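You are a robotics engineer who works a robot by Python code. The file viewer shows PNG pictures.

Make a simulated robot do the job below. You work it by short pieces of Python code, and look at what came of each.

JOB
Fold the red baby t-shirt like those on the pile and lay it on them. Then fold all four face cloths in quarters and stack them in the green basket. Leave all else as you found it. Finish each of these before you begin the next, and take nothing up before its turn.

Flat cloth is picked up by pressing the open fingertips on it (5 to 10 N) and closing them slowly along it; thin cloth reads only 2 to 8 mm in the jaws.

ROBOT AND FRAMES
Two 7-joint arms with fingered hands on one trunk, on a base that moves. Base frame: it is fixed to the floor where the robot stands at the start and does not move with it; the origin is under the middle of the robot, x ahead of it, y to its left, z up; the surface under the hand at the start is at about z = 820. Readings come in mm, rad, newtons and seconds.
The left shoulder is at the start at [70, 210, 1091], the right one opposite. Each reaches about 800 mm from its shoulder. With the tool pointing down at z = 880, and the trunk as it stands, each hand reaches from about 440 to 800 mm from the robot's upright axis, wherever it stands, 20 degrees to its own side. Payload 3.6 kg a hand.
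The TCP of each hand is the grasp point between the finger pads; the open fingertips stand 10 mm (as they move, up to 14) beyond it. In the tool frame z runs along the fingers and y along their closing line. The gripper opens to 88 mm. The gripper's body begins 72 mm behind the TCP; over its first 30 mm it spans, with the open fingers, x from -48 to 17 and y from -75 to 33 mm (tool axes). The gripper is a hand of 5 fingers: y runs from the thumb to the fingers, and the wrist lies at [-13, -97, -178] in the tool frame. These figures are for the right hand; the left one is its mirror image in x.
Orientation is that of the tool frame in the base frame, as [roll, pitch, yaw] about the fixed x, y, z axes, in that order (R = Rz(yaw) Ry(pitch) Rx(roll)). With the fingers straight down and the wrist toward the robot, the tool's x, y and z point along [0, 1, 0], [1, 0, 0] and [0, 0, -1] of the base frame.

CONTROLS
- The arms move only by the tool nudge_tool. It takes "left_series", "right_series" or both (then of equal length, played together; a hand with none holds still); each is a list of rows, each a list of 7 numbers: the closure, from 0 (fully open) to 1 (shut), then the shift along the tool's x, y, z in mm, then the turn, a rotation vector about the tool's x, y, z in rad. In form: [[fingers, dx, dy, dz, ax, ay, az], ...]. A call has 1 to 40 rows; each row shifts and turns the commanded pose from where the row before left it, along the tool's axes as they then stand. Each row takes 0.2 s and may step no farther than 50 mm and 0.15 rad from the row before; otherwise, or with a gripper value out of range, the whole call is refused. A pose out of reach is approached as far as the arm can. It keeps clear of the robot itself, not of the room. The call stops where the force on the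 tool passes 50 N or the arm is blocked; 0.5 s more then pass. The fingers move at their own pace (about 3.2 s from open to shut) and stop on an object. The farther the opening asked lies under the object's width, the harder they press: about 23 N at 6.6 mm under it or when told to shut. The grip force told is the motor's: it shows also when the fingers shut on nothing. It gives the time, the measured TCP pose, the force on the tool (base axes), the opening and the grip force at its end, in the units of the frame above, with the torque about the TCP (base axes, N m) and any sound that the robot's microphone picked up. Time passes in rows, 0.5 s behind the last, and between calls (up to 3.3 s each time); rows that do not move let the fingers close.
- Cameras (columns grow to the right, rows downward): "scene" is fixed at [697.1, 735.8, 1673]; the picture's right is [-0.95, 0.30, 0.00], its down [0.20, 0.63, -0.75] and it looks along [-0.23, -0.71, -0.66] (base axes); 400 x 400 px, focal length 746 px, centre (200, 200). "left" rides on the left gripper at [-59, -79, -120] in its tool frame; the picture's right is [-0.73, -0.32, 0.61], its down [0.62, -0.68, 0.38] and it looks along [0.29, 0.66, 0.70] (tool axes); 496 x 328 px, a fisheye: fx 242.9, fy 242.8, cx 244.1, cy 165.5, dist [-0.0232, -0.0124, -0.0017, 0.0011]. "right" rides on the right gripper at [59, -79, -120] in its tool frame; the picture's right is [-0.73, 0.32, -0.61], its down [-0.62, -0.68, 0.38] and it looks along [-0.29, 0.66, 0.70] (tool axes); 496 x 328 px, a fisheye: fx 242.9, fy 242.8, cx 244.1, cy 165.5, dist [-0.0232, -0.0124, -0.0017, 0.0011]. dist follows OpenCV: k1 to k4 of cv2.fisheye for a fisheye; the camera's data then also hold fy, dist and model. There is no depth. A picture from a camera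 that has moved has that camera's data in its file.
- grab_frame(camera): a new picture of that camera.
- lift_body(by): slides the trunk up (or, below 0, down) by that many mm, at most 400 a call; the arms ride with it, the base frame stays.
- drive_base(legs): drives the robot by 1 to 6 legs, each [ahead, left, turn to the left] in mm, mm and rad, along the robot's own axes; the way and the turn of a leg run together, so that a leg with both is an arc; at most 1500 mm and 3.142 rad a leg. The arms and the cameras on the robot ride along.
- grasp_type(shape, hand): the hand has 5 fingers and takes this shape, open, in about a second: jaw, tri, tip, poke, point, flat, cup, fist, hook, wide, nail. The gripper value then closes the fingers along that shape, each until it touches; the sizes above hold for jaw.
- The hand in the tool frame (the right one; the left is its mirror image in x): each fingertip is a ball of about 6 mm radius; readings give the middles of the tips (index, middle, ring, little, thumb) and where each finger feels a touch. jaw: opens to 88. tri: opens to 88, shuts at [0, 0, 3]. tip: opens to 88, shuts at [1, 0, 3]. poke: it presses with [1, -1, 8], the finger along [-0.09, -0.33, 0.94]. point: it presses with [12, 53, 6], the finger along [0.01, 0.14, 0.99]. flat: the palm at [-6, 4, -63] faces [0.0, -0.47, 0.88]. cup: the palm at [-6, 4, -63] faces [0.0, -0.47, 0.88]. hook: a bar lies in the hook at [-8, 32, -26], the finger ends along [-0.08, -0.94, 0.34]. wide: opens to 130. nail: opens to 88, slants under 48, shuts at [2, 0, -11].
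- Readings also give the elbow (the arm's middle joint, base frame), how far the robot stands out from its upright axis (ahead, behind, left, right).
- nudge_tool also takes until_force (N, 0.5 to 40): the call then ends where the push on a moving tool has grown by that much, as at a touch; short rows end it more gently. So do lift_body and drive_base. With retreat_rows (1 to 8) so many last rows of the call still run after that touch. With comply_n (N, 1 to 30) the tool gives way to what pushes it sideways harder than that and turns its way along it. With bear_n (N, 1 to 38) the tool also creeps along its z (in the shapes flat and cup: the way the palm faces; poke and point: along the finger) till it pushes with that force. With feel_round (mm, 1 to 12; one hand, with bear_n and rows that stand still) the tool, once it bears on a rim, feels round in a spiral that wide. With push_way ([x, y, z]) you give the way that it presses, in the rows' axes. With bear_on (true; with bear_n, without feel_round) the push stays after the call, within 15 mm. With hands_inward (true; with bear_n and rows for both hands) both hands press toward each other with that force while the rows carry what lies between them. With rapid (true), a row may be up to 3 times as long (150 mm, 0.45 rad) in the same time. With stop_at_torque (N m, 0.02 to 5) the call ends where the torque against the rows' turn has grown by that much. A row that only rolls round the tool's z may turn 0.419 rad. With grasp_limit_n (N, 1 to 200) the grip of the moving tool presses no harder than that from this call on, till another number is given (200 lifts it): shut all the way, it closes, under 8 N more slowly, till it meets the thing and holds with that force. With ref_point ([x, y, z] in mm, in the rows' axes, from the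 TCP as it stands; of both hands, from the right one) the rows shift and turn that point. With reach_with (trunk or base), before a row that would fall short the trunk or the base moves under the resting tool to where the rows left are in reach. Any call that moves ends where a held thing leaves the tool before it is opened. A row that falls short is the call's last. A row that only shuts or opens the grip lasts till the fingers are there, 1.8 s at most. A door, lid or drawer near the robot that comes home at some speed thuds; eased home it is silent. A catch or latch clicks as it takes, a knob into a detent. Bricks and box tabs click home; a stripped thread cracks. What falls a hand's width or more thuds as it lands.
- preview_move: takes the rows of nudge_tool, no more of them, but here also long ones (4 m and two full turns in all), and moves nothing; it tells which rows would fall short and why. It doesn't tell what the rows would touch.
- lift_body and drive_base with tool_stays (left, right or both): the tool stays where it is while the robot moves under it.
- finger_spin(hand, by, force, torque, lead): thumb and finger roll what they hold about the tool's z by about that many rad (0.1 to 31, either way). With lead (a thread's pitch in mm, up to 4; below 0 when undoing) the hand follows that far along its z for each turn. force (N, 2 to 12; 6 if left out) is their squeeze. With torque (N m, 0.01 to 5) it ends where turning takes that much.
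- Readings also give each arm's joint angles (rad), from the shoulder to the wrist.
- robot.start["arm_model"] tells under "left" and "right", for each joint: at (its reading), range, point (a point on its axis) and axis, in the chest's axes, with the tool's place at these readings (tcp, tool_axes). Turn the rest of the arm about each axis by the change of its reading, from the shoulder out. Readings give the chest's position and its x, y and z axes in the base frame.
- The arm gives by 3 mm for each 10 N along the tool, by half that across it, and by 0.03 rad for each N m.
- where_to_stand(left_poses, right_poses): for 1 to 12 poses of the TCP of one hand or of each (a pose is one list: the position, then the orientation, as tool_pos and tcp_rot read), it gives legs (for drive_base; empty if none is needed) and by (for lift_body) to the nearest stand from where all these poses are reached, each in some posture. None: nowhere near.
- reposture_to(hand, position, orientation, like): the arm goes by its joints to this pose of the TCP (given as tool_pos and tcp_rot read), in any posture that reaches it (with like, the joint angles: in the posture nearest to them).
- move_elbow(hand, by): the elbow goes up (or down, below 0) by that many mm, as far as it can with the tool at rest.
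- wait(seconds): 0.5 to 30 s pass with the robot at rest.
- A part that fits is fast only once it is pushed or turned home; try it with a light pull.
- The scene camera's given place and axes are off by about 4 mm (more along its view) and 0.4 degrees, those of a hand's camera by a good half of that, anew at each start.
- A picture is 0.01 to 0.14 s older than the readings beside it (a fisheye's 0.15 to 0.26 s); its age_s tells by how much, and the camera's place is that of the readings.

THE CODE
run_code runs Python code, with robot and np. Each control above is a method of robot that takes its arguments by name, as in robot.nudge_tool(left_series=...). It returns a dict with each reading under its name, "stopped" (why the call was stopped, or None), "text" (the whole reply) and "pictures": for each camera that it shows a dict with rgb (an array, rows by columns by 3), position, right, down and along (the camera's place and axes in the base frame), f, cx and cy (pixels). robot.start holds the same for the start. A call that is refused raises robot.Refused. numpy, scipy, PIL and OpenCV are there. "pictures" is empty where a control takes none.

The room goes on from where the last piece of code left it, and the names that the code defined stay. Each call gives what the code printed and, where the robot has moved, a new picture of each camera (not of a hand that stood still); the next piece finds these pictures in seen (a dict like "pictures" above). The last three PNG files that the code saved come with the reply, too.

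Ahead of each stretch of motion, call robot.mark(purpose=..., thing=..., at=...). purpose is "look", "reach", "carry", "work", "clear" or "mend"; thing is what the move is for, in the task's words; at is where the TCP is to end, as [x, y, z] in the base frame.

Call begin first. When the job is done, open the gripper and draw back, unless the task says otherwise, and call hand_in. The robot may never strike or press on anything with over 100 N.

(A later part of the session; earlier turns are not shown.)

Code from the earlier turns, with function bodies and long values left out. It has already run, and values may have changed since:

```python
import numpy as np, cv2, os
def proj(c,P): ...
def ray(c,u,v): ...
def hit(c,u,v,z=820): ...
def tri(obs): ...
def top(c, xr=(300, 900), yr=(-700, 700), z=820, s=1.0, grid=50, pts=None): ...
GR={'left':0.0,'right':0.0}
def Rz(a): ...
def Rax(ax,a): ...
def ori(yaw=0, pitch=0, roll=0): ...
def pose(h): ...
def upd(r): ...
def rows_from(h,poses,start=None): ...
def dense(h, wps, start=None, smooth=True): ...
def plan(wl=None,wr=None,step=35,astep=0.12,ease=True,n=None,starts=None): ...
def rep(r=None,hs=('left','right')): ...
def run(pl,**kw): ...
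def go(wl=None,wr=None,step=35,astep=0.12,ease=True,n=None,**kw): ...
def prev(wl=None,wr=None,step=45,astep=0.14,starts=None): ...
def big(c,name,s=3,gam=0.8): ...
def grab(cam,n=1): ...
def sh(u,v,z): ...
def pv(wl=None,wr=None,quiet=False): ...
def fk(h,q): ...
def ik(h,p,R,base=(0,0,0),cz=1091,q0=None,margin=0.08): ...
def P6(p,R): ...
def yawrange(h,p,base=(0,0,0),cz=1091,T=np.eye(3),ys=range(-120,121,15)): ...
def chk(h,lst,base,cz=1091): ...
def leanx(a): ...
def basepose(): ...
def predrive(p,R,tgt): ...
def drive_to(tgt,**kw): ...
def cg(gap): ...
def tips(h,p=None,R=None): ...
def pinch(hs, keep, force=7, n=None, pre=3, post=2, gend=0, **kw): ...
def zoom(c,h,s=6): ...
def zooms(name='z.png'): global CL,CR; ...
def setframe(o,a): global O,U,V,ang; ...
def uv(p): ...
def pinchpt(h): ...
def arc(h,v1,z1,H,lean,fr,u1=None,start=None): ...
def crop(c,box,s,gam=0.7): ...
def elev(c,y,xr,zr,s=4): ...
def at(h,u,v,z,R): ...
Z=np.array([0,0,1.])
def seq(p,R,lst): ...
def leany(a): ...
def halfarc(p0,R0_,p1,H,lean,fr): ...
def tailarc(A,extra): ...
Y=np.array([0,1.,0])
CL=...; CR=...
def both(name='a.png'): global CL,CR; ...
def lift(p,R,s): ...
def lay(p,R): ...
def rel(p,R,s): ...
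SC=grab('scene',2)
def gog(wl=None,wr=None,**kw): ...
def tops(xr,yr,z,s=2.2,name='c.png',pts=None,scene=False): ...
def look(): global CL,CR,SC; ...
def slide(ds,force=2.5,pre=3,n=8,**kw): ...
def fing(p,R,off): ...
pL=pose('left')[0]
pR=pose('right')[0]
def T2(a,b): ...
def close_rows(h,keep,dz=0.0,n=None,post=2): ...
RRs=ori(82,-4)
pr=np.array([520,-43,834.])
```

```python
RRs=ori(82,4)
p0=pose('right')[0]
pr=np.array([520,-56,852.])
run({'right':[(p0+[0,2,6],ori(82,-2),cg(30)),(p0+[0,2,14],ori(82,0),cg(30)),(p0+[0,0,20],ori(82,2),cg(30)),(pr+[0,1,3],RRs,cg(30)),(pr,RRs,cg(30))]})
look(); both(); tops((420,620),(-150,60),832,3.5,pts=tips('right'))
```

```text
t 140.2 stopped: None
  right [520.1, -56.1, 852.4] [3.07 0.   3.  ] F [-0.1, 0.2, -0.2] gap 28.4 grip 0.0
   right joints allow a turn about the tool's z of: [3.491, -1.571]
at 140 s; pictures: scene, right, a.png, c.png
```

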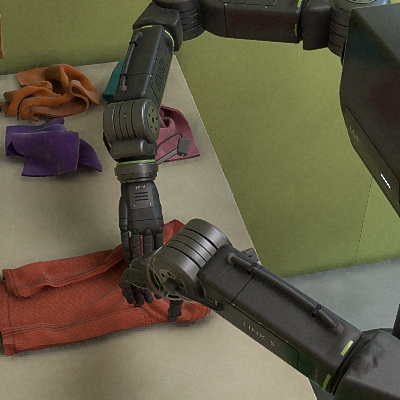

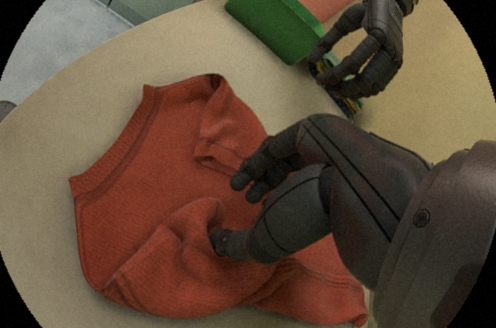

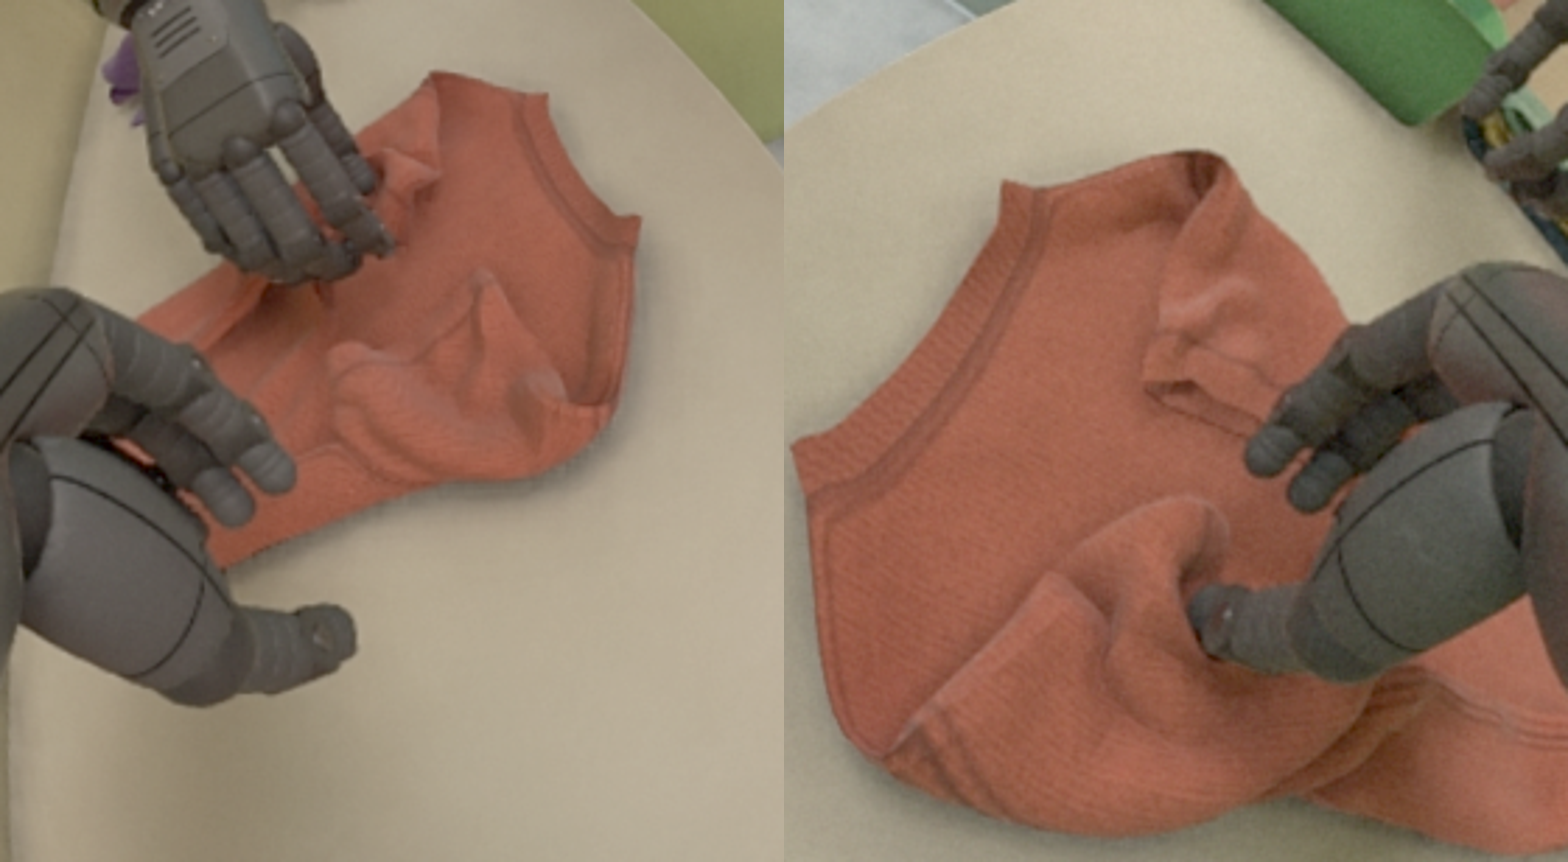

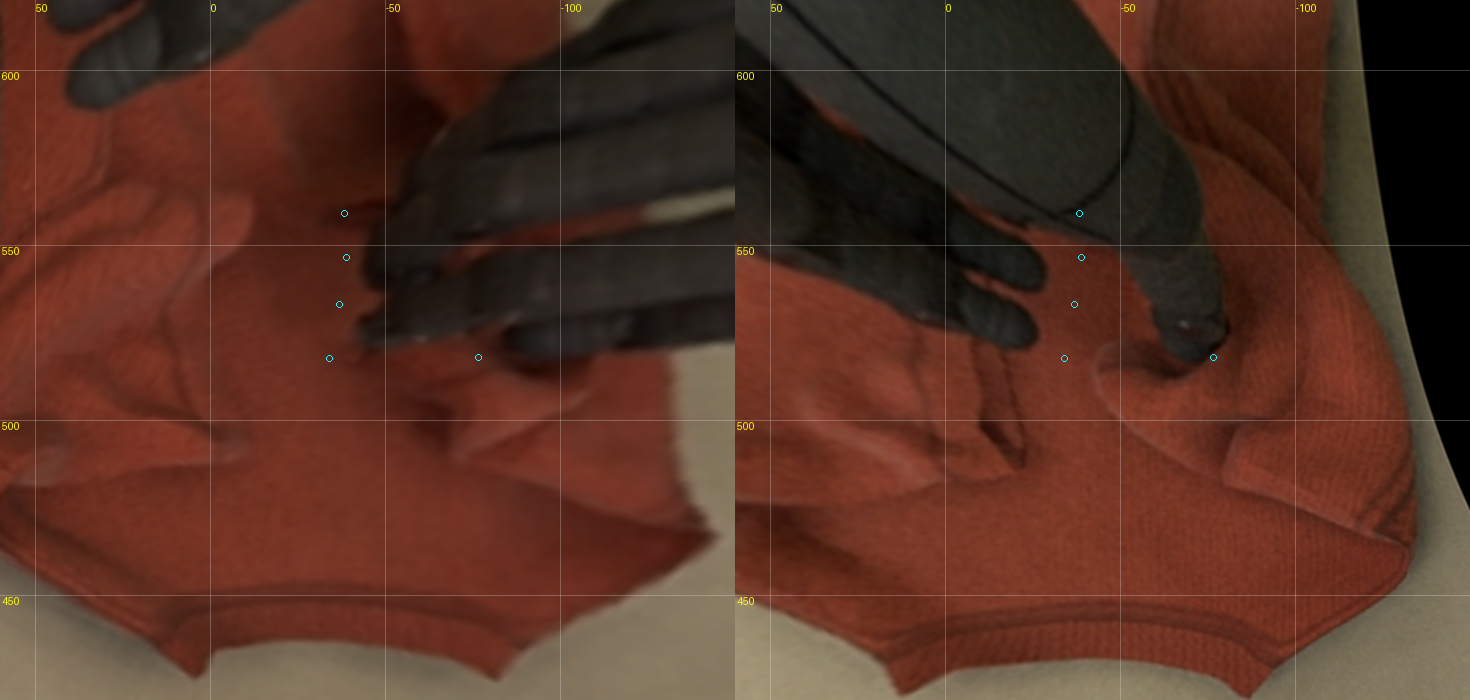

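```python
gog(None,[([518,-58,837],RRs)],step=9)
r=pinch(('right',),{'right':-0.6},force=3.5,grasp_limit_n=16)
if r['right_finger_gap']>2.5:
    p=pose('right')[0]
    gog(None,[(p+[0,-3,25],None),(p+[0,-18,50],ori(82,10))],step=14)
look(); both()
```

```text
t 141.3 stopped: None
  right [518.1, -57.6, 837.0] [3.07 0.   3.  ] F [-0.2, -0.2, 0.9] gap 28.6 grip 0.0
   right joints allow a turn about the tool's z of: [3.491, -1.571]
t 144.2 stopped: None
  right [517.5, -63.9, 830.7] [3.07 0.   3.  ] F [1.2, -0.1, 6.0] gap 5.4 grip 16.1
   left_mean force: [0.08, -0.41, 0.23] | right_mean force: [0.7, 0.27, 4.75] | right joints allow a turn about the tool's z of: [3.491, -1.745]
right [[6.1, 8.5, 2.8], [-9.0, 4.3, 1.5], [-23.0, 4.3, -0.3], [-36.4, 4.0, -9.8], [0.7, -1.3, -1.3]]
t 145.8 stopped: None
  right [517.3, -82.5, 878.7] [ 2.97 -0.    3.  ] F [0.2, -0.3, -1.1] gap 2.6 grip 16.2
   right joints allow a turn about the tool's z of: [3.665, -1.571]
at 146 s; pictures: scene, right, a.png
```

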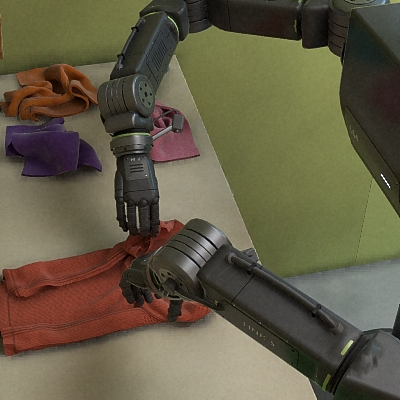

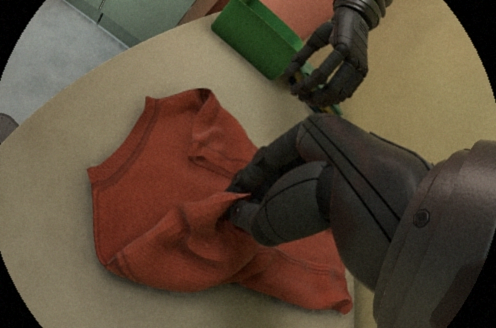

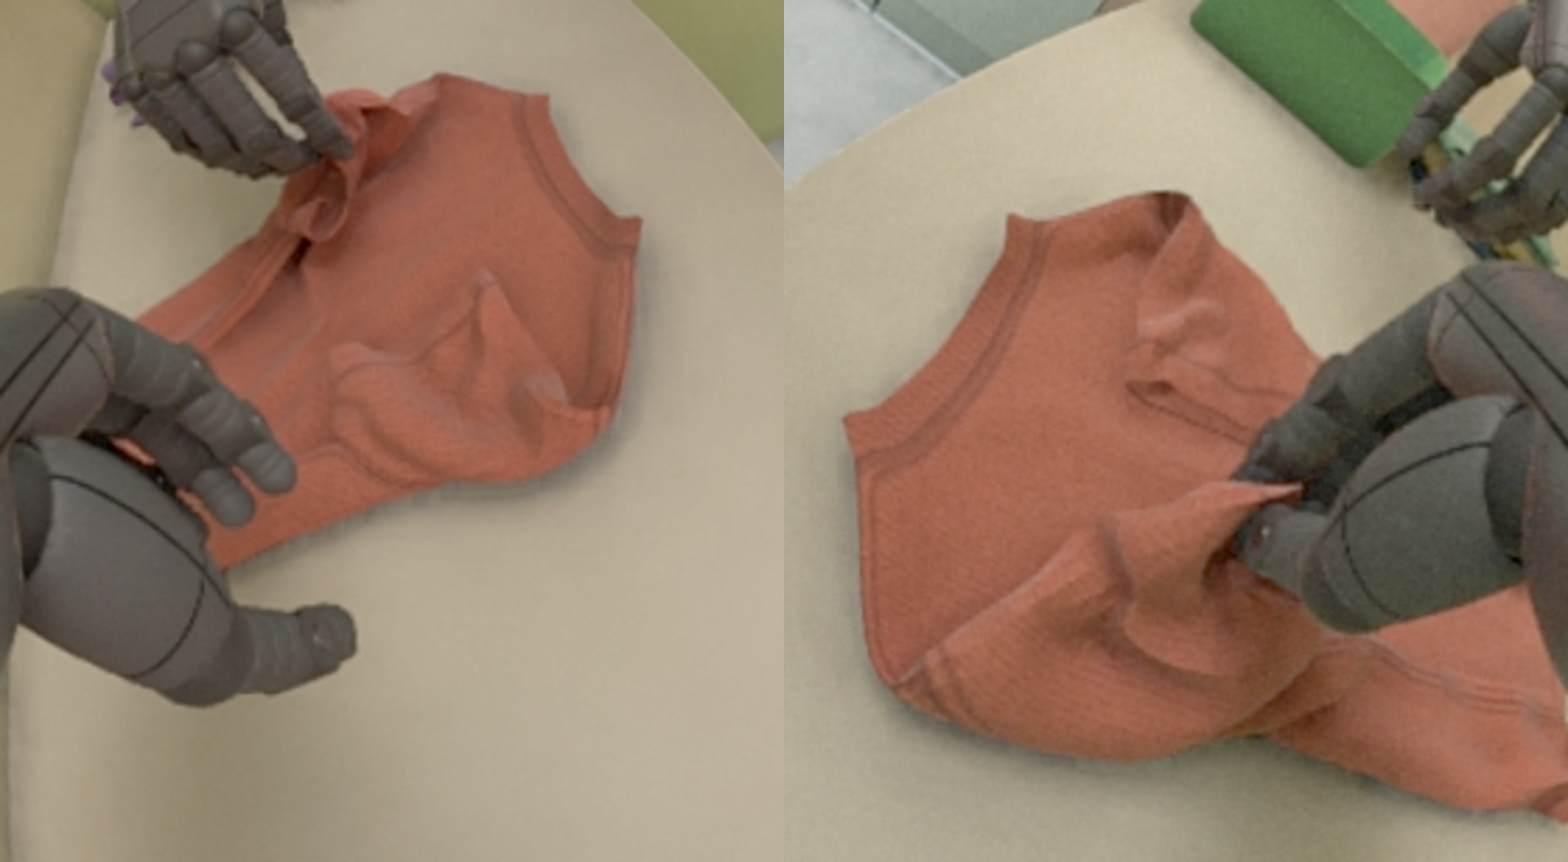

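```python
RLs=ori(-82,4)
pl=np.array([505,3,836.])
gog([([520,50,895],RLs,cg(28)),(pl+[0,0,25],RLs),(pl,RLs)],[([517,-125,892],ori(82,18)),([517,-160,886],ori(82,24)),([517,-168,880],ori(82,25))],step=22)
r=pinch(('left',),{'left':-0.6},force=4,grasp_limit_n=16)
if r['left_finger_gap']>2.5:
    p=pose('left')[0]
    gog([(p+[0,-2,12],None),(p+[2,-14,26],None)],None,step=10)
look(); both()
```

```text
t 148.3 stopped: None
  left [504.6, 2.8, 836.2] [3.07 0.   0.14] F [0.4, -0.9, 1.2] gap 27.5 grip 0.0
  right [517.1, -168.6, 879.5] [ 2.71 -0.    3.  ] F [1.0, -0.6, -1.6] gap 2.6 grip 15.9
   left joints allow a turn about the tool's z of: [2.443, -3.316] | right joints allow a turn about the tool's z of: [0.524, -1.92]
t 151.0 stopped: None
  left [503.7, 8.8, 831.1] [3.07 0.   0.14] F [0.8, -0.8, 2.1] gap 9.7 grip 16.0
   left_mean force: [0.26, -0.84, 1.63] | right_mean force: [1.12, -0.55, -1.48] | left joints allow a turn about the tool's z of: [2.618, -3.316]
left [[-6.1, 11.0, 3.0], [9.1, 8.9, 2.1], [23.4, 6.4, 0.1], [36.2, 7.3, -10.4], [-2.3, -0.1, -1.1]]
t 152.5 stopped: None
  left [505.6, -5.1, 856.3] [3.07 0.   0.14] F [0.1, -0.4, 0.4] gap 4.2 grip 16.2
   left joints allow a turn about the tool's z of: [2.094, -3.316]
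at 153 s; pictures: scene, right, left, a.png
```

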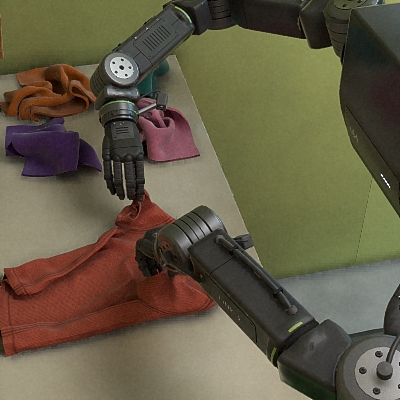

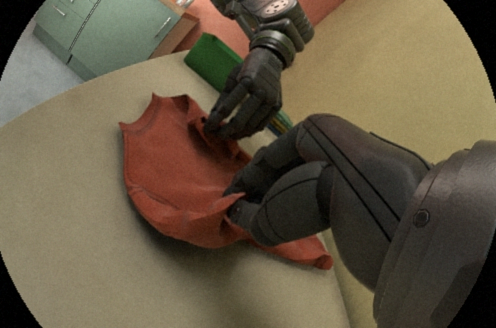

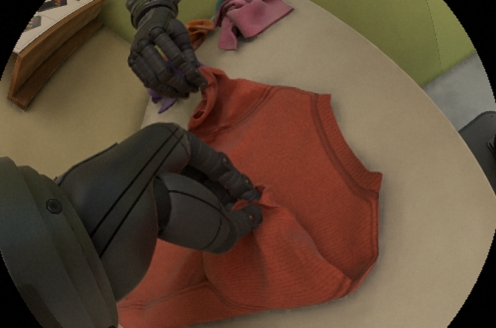

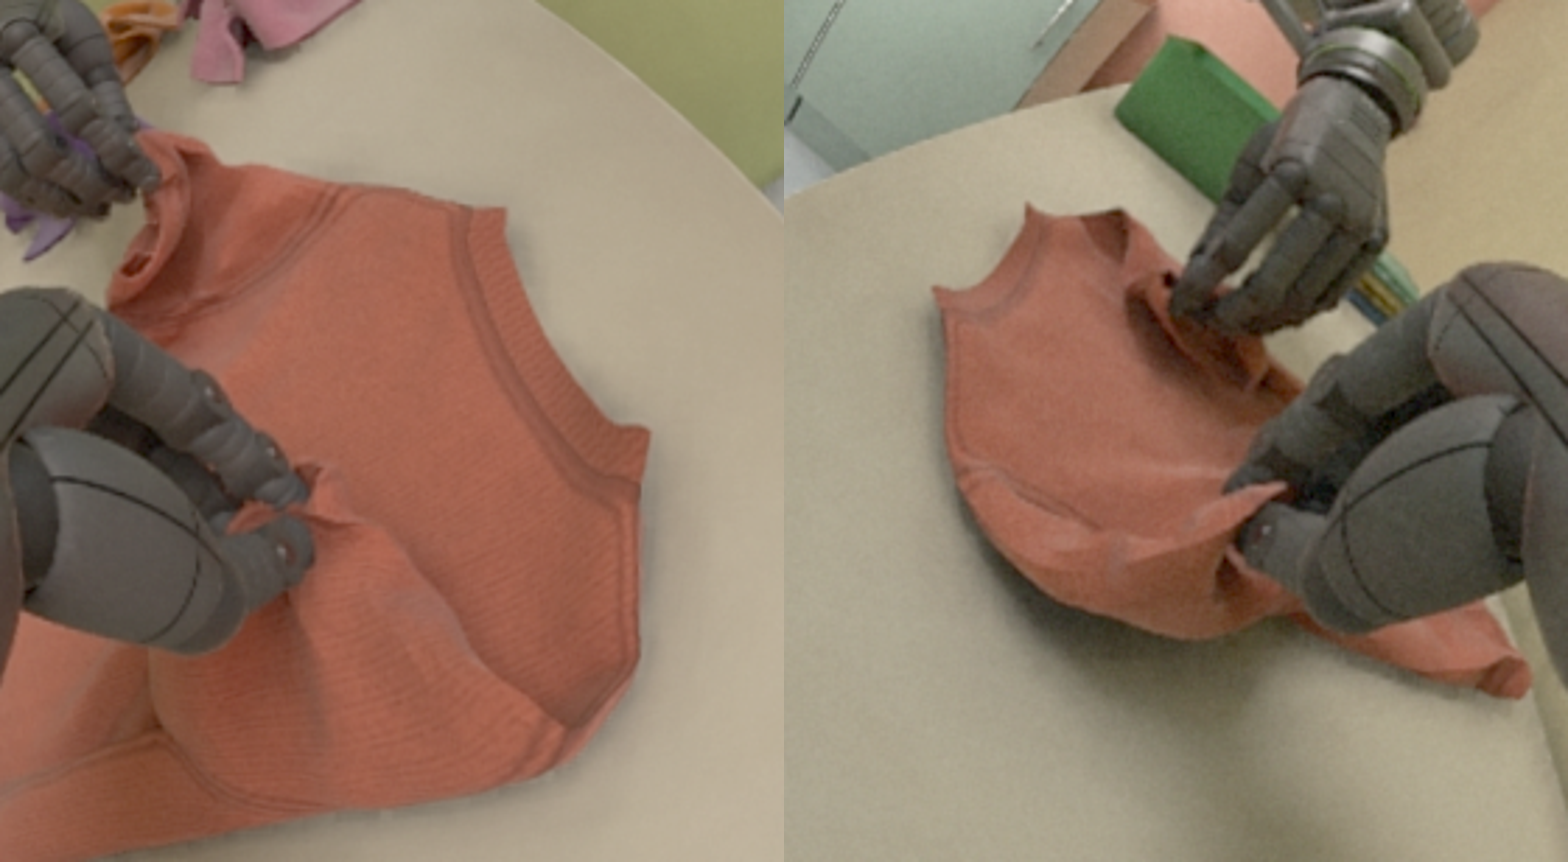

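```python
gog([([512,-40,862],ori(-82,0)),([518,-66,846],ori(-82,-5))],None,step=12)
look(); both(); tops((400,660),(-160,90),830,2.2,scene=True)
```

```text
t 154.4 stopped: None
  left [518.3, -66.2, 845.9] [-3.06 -0.    0.14] F [-0.7, -0.2, 0.0] gap 3.7 grip 15.7
   left joints allow a turn about the tool's z of: [1.396, -2.443]
at 154 s; pictures: scene, left, a.png, c.png
```

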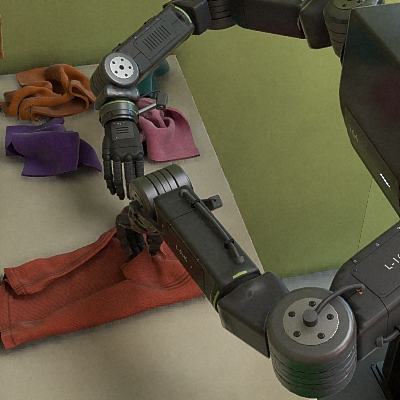

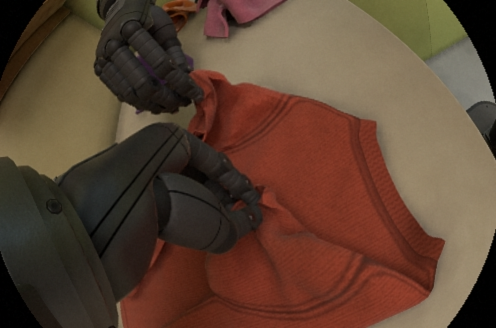

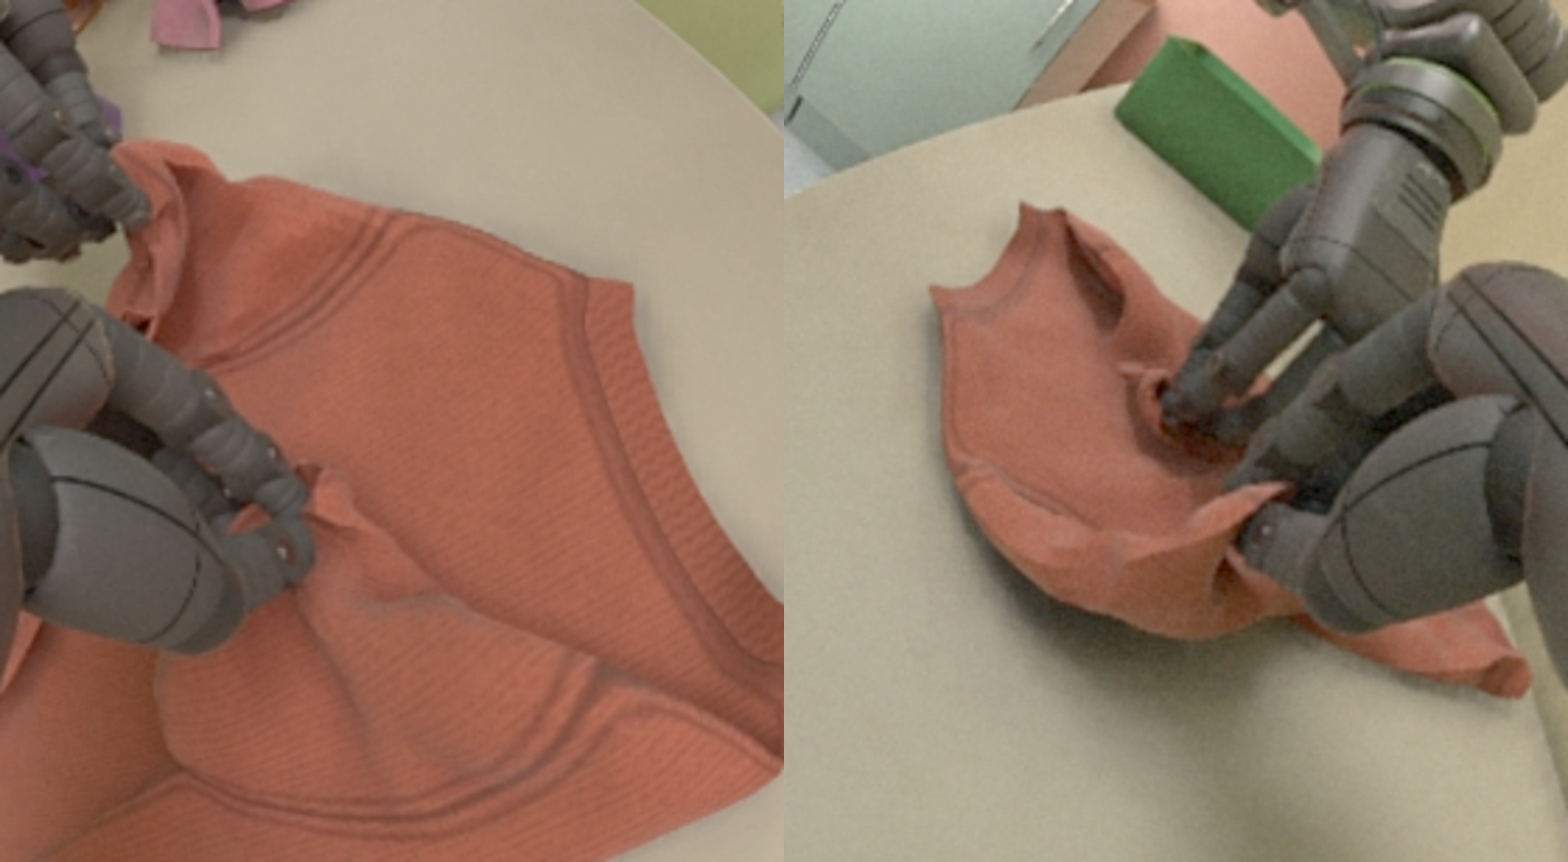

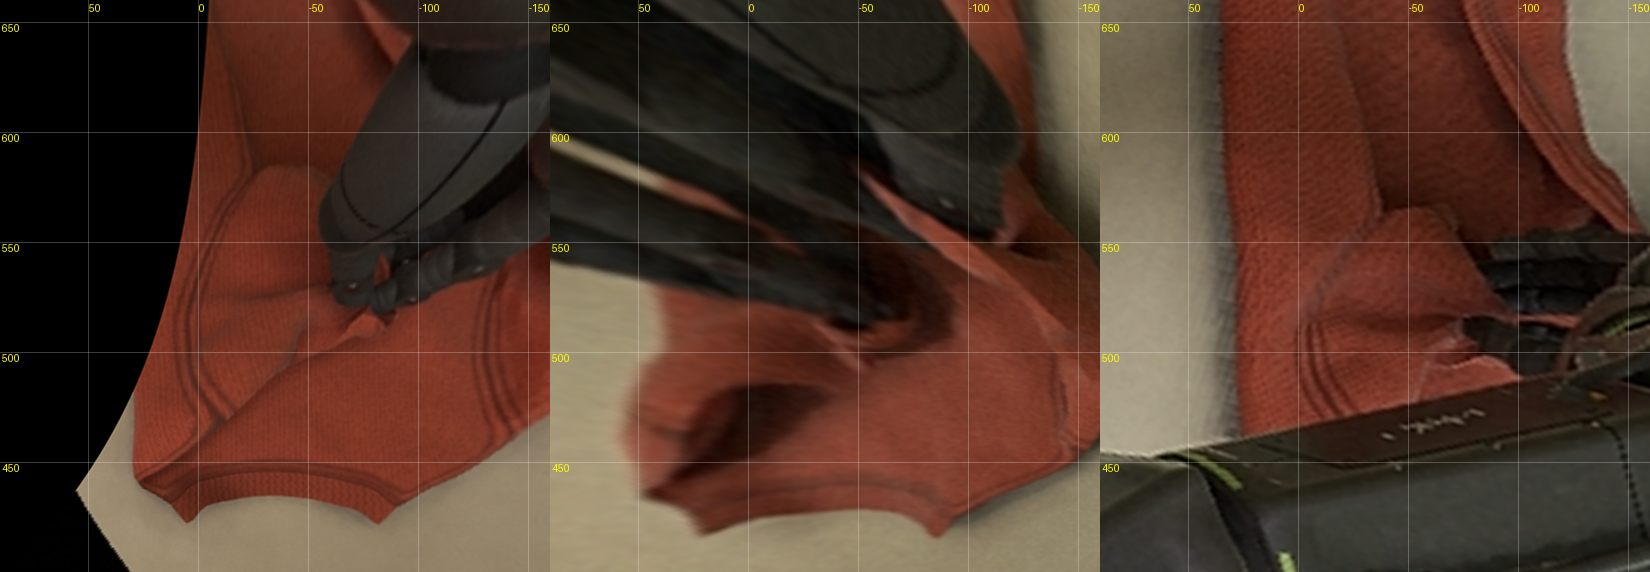

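```python
pL,RLc=pose('left')
run({'left':seq(pL,RLc,[(-2*Z,cg(10)),(-1*Y-3*Z,cg(16)),(-4*Y-3*Z,cg(22)),(-8*Y-1*Z,cg(26)),(-11*Y+6*Z,cg(26)),(-10*Y+22*Z,cg(26))])})
gog([([512,-40,890],ori(-78)),([500,40,905],ori(-68)),([485,110,905],ori(-60)),([480,125,900],ori(-58))],
    [([517,-160,888],ori(82,22)),([519,-110,905],ori(82,8)),([521,-50,885],ori(82,-10)),([522,-4,852],ori(82,-20))],step=24)
look(); both(); tops((400,780),(-160,90),830,2.0,scene=True)
```

```text
t 156.7 stopped: None
  left [518.4, -76.5, 868.0] [-3.06 -0.    0.14] F [0.2, -0.3, -0.5] gap 26.5 grip 0.1
   left joints allow a turn about the tool's z of: [1.222, -2.443]
t 160.4 stopped: None
  left [480.4, 125.5, 900.9] [-3.14  0.    0.56] F [0.3, -0.7, 0.0] gap 26.5 grip 0.0
  right [521.8, -2.9, 853.1] [-2.8  0.   3. ] F [-1.7, -0.5, 1.7] gap 2.4 grip 16.1
   left joints allow a turn about the tool's z of: [2.094, -2.094] | right joints allow a turn about the tool's z of: [1.745, -0.873]
at 160 s; pictures: scene, right, left, a.png, c.png
```

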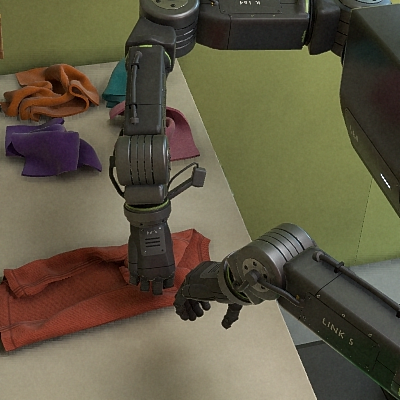

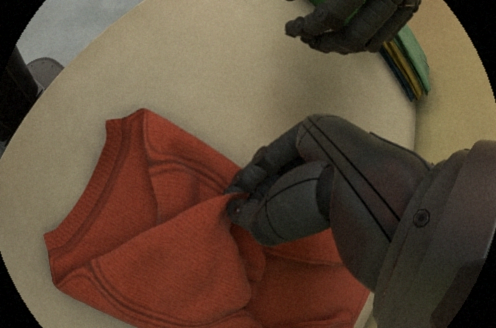

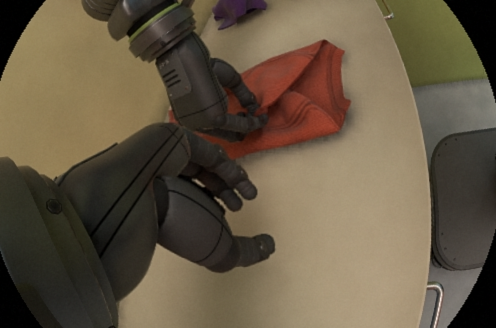

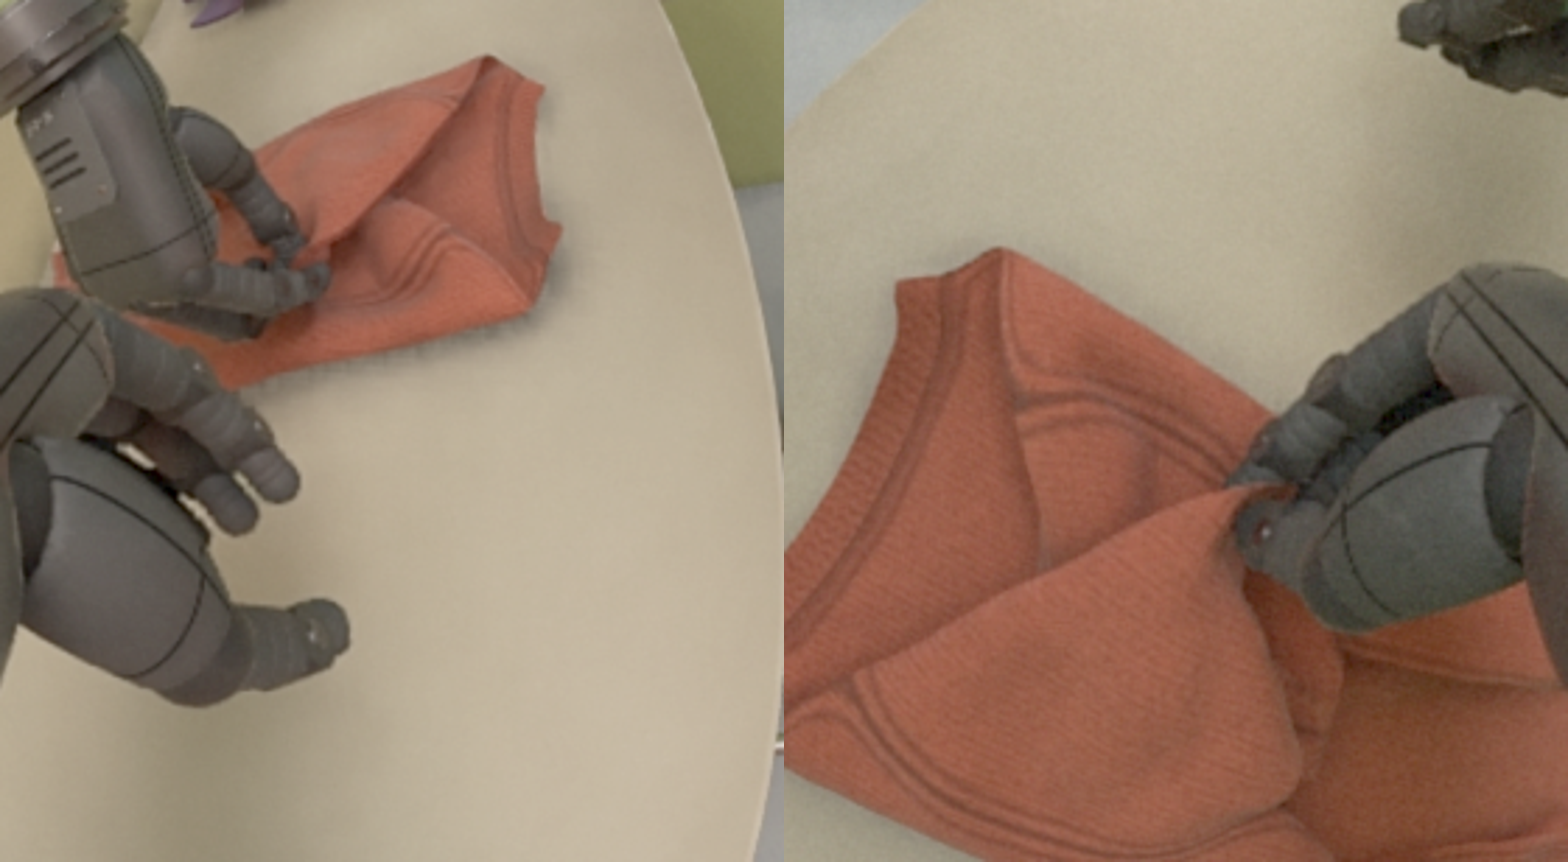

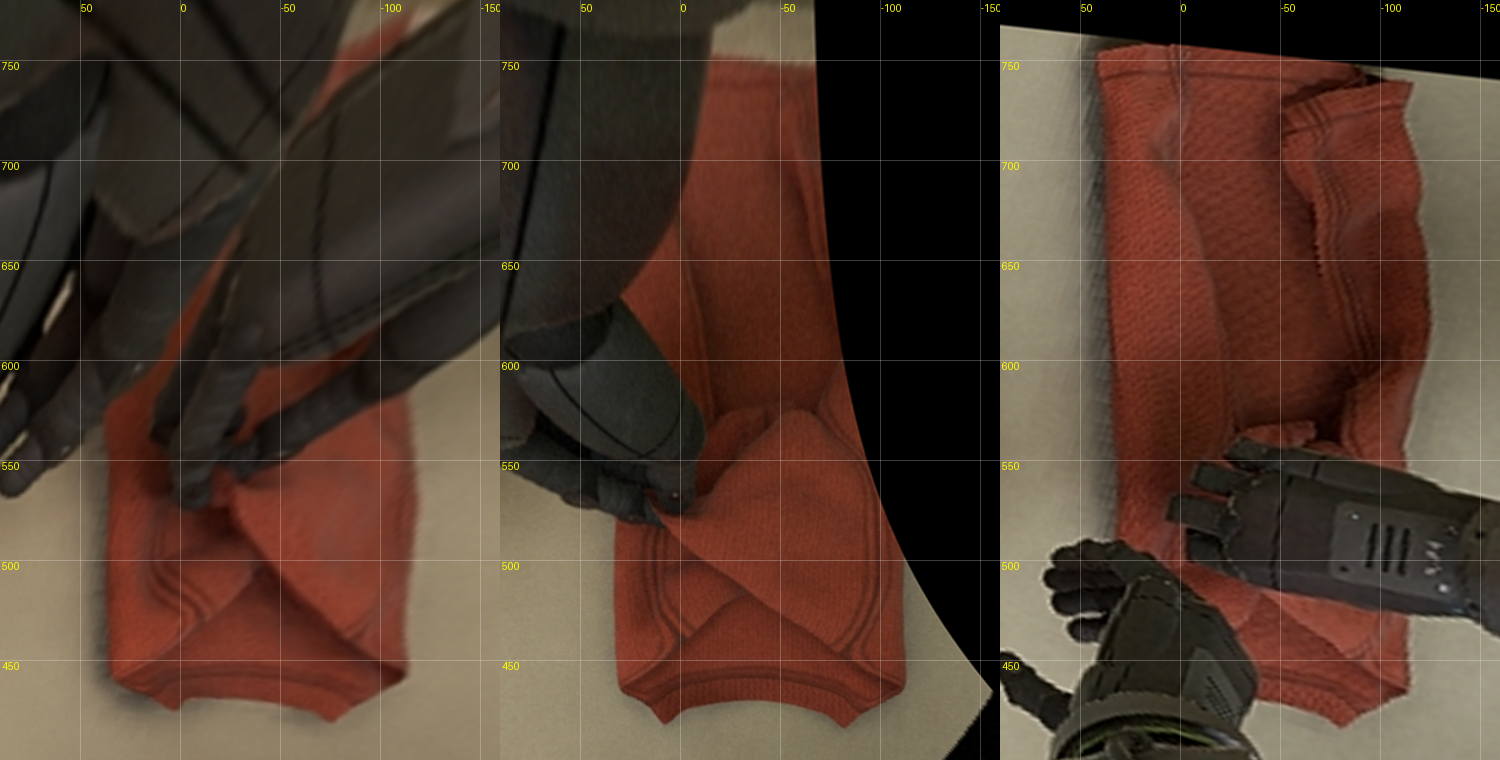

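```python
pR,RRc=pose('right')
run({'right':seq(pR,RRc,[(4*Y-4*Z,1),(5*Y-6*Z,cg(10)),(7*Y-6*Z,cg(16)),(11*Y-6*Z,cg(22)),(16*Y-4*Z,cg(26)),(20*Y+3*Z,cg(26)),(19*Y+20*Z,cg(26))])})
RLn=ori(-42,4); RRn=ori(40,4)
robot.mark(purpose='reach',thing='red t-shirt, both shoulders',at=[448,15,833])
gog([([478,115,900],ori(-56),cg(32)),([462,70,895],ori(-48,2)),([452,18,885],RLn)],[([515,-20,895],ori(76,-12),cg(32)),([480,-85,900],ori(56,0)),([452,-94,885],RRn)],step=28)
look(); both(); tops((400,780),(-160,90),830,2.0,scene=True,pts=np.r_[tips('left'),tips('right')]); crop(SC,(0,160,280,400),4.5,0.6).save('b.png')
```

```text
t 162.4 stopped: None
  right [521.9, 15.7, 872.6] [-2.8  0.   3. ] F [-1.1, 0.3, 1.2] gap 26.9 grip 0.1
   right joints allow a turn about the tool's z of: [1.745, -0.873]
t 164.8 stopped: None
  left [451.5, 17.1, 884.9] [ 3.07 -0.    0.84] F [0.6, -0.3, 0.0] gap 31.3 grip 0.0
  right [452.2, -94.8, 885.6] [3.07 0.   2.26] F [-0.3, -0.4, -0.2] gap 32.1 grip 0.0
   left joints allow a turn about the tool's z of: [3.665, -2.618] | right joints allow a turn about the tool's z of: [2.618, -3.491]
at 165 s; pictures: scene, right, left, a.png, c.png, b.png
```

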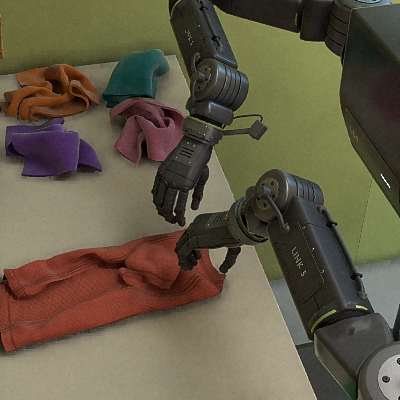

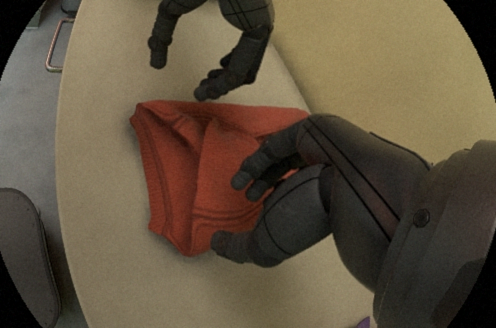

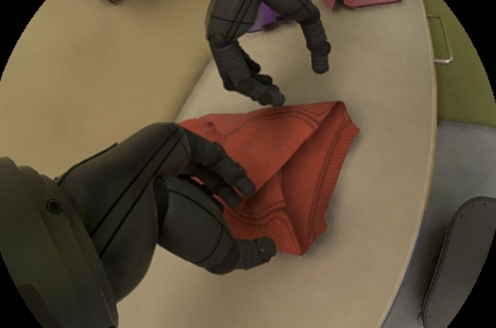

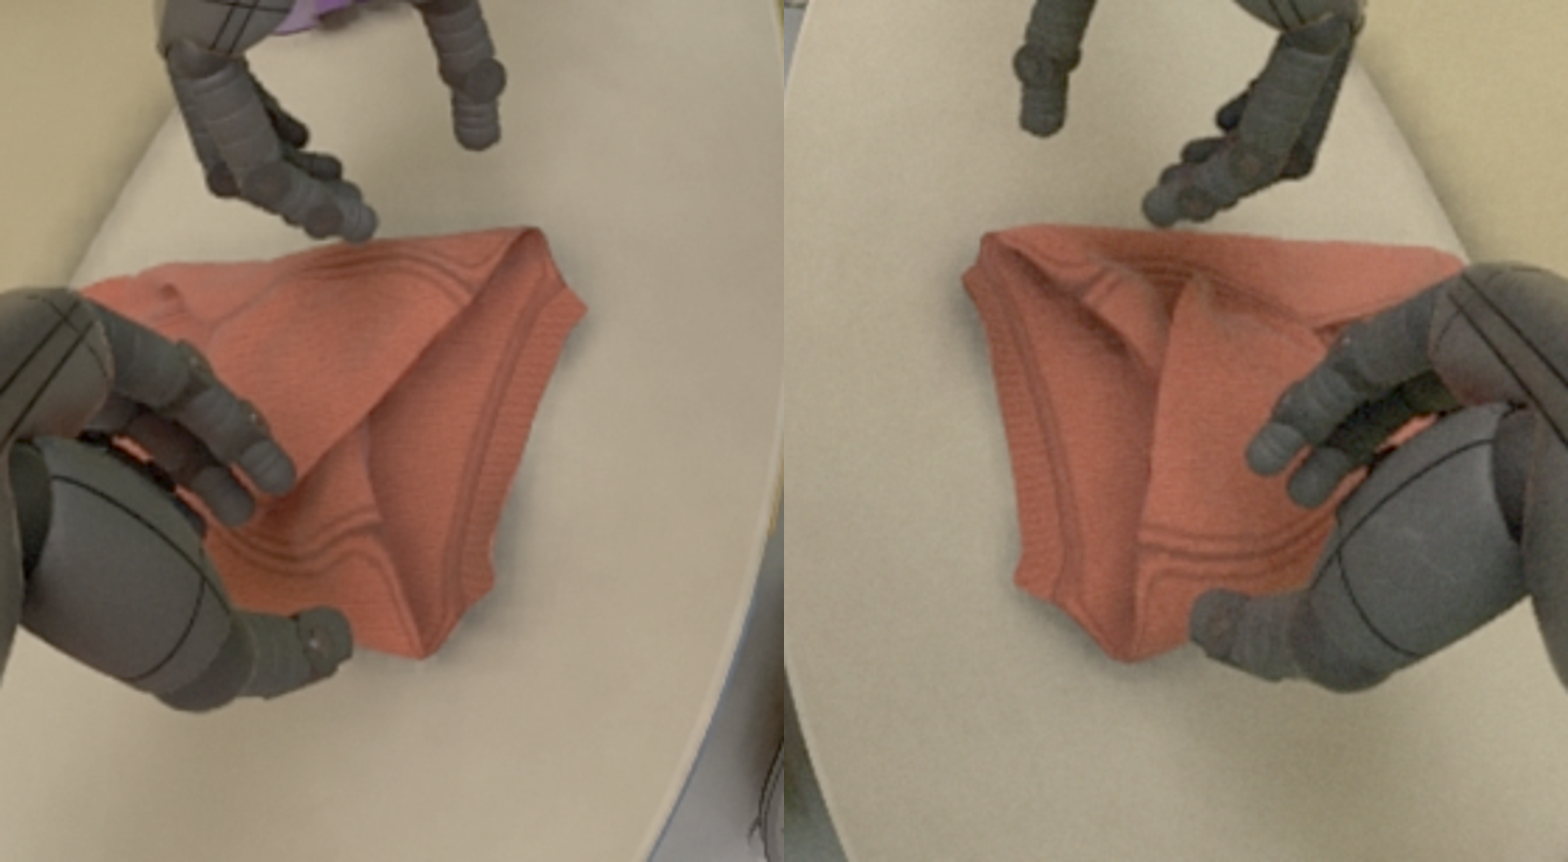

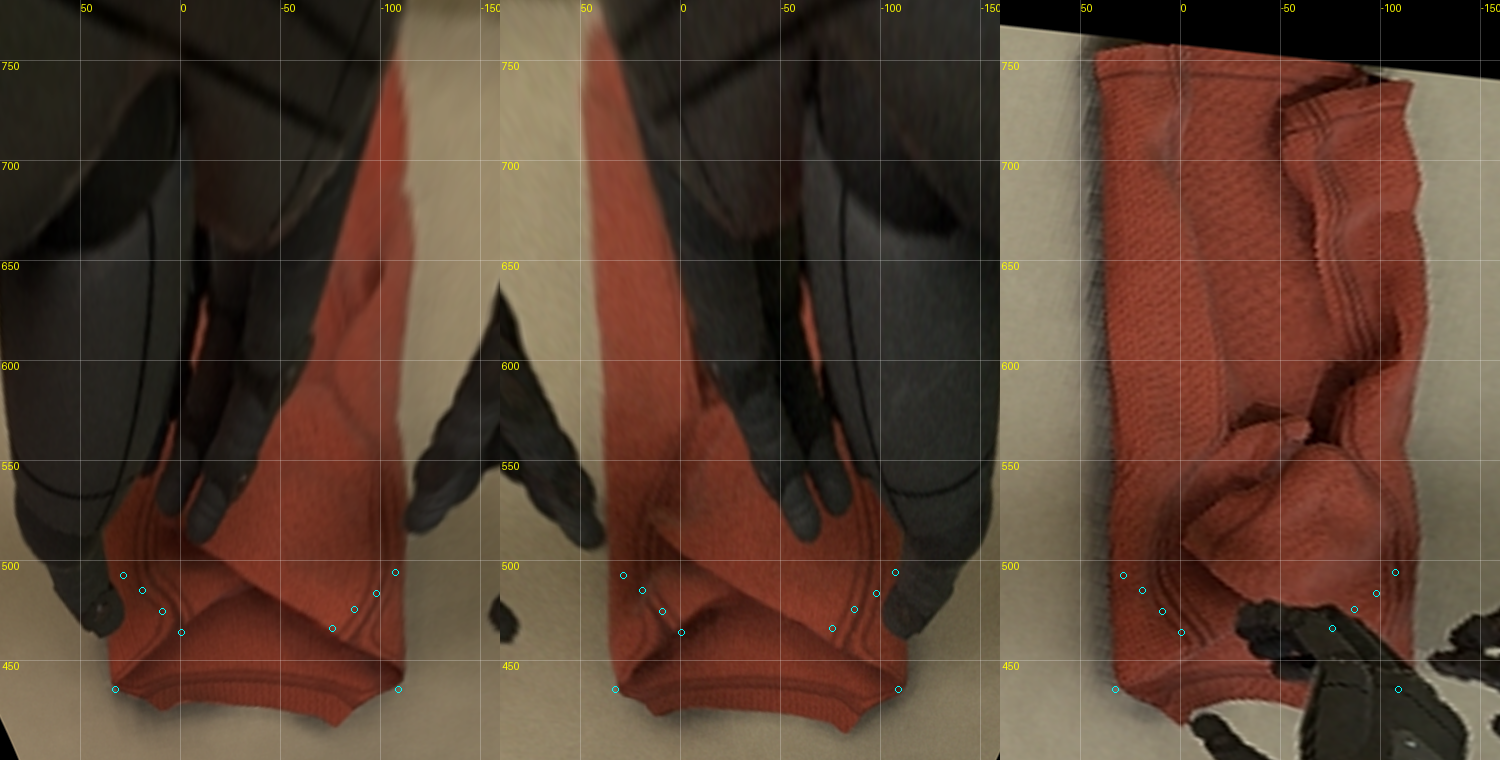

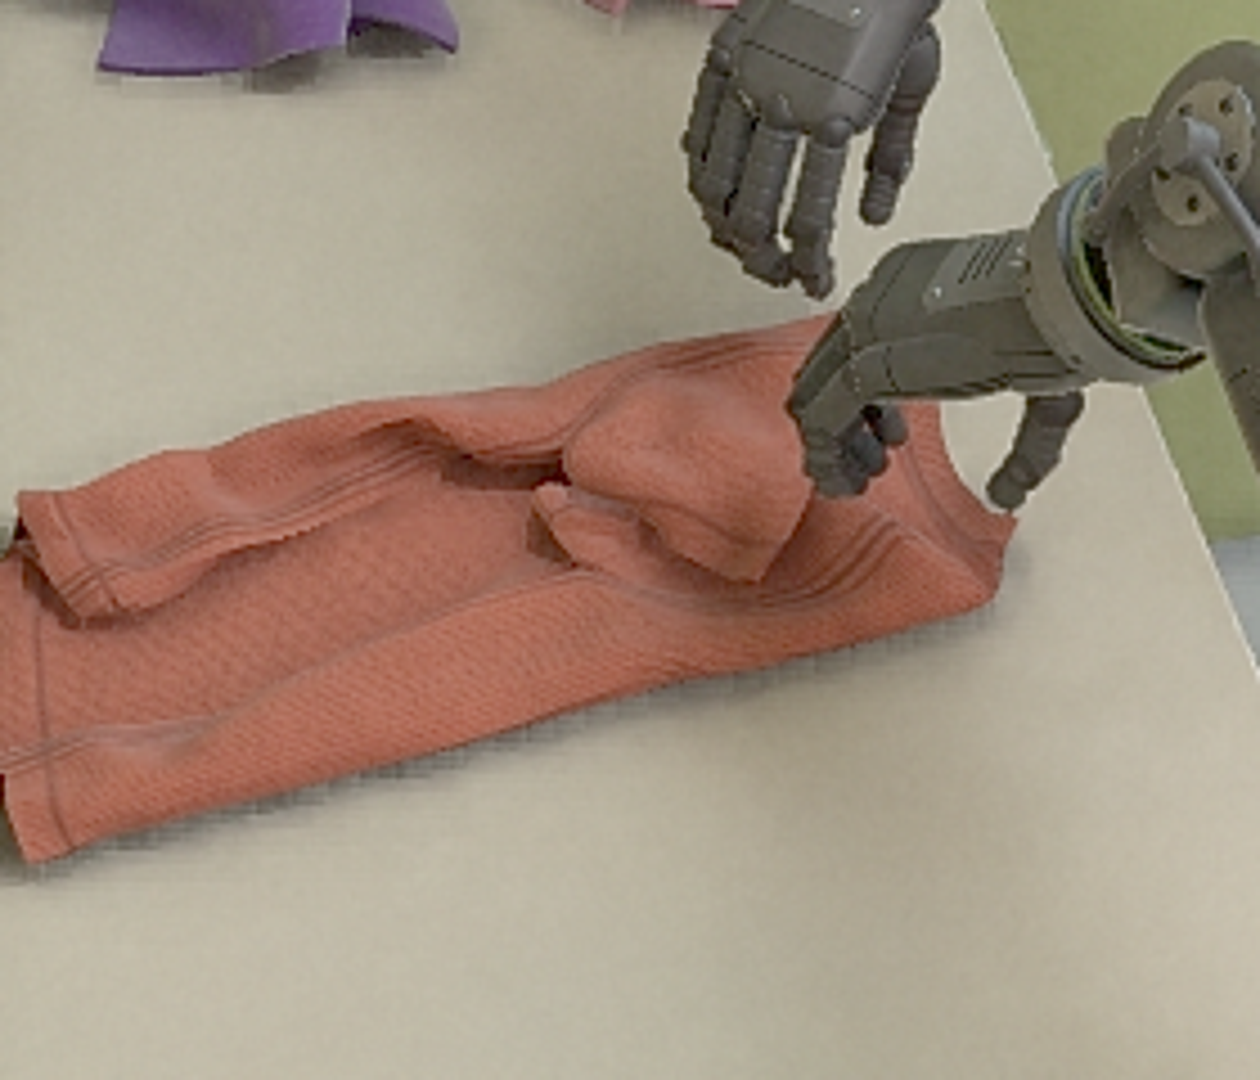

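```python
pl=np.array([451,13.5,836.]); pr=np.array([450,-91.5,836.])
gog([(pl+[0,0,20],RLn),(pl,RLn)],[(pr+[0,0,20],RRn),(pr,RRn)],step=16)
robot.mark(purpose='work',thing='red t-shirt, fold it in half',at=[728,22,858])
r=pinch(('left','right'),{'left':0.7,'right':0.7},force=8,grasp_limit_n=18)
if min(r['left_finger_gap'],r['right_finger_gap'])>4:
    sL=pinchpt('left'); sR=pinchpt('right')
    fr=np.linspace(0,1,17)[1:]
    AL=halfarc(sL,RLn,[729,22,858],104,12,fr); AR=halfarc(sR,RRn,[729,-84,858],104,12,fr)
    print(pv(AL,AR))
    gog(AL[:7],AR[:7],step=18)
look(); both(); crop(SC,(0,130,270,400),4.5,0.6).save('b.png')
```

```text
t 167.0 stopped: None
  left [451.5, 14.1, 835.8] [ 3.07 -0.    0.84] F [0.0, -0.5, 0.3] gap 31.3 grip 0.1
  right [449.4, -90.2, 835.8] [3.08 0.   2.27] F [-0.1, -0.1, -0.3] gap 32.1 grip 0.0
   left joints allow a turn about the tool's z of: [3.84, -0.349] | right joints allow a turn about the tool's z of: [0.524, -0.524]
t 170.1 stopped: None
  left [457.6, 7.5, 831.1] [ 3.07 -0.    0.83] F [-1.0, 0.8, 9.4] gap 9.9 grip 17.9
  right [456.9, -84.4, 831.3] [3.07 0.   2.27] F [-0.5, -2.8, 8.8] gap 8.5 grip 18.6
   left_mean force: [-1.24, 1.03, 8.77] | right_mean force: [-0.98, -2.56, 8.98] | left joints allow a turn about the tool's z of: [3.84, -0.349] | right joints allow a turn about the tool's z of: [0.524, -0.524]
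left [[-5.2, 11.2, 3.9], [10.1, 11.3, 2.8], [22.5, 7.1, 1.3], [35.6, 8.1, -9.7], [-1.9, -0.4, -1.0]]
right [[5.8, 9.7, 3.7], [-8.8, 8.9, 2.0], [-23.2, 5.9, -0.7], [-35.6, 7.9, -10.0], [2.2, -1.4, -1.1]]
every row is in reach
every row is in reach
t 173.0 stopped: None
  left [569.4, 23.4, 940.5] [3.14 0.06 0.85] F [0.1, -0.9, 0.0] gap 3.9 grip 18.6
  right [568.4, -84.3, 940.3] [-3.14 -0.06  2.27] F [-0.8, -0.2, -0.8] gap 1.5 grip 18.1
   left joints allow a turn about the tool's z of: [1.571, -2.094] | right joints allow a turn about the tool's z of: [2.094, -1.396]
at 174 s; pictures: scene, right, left, a.png, b.png
```

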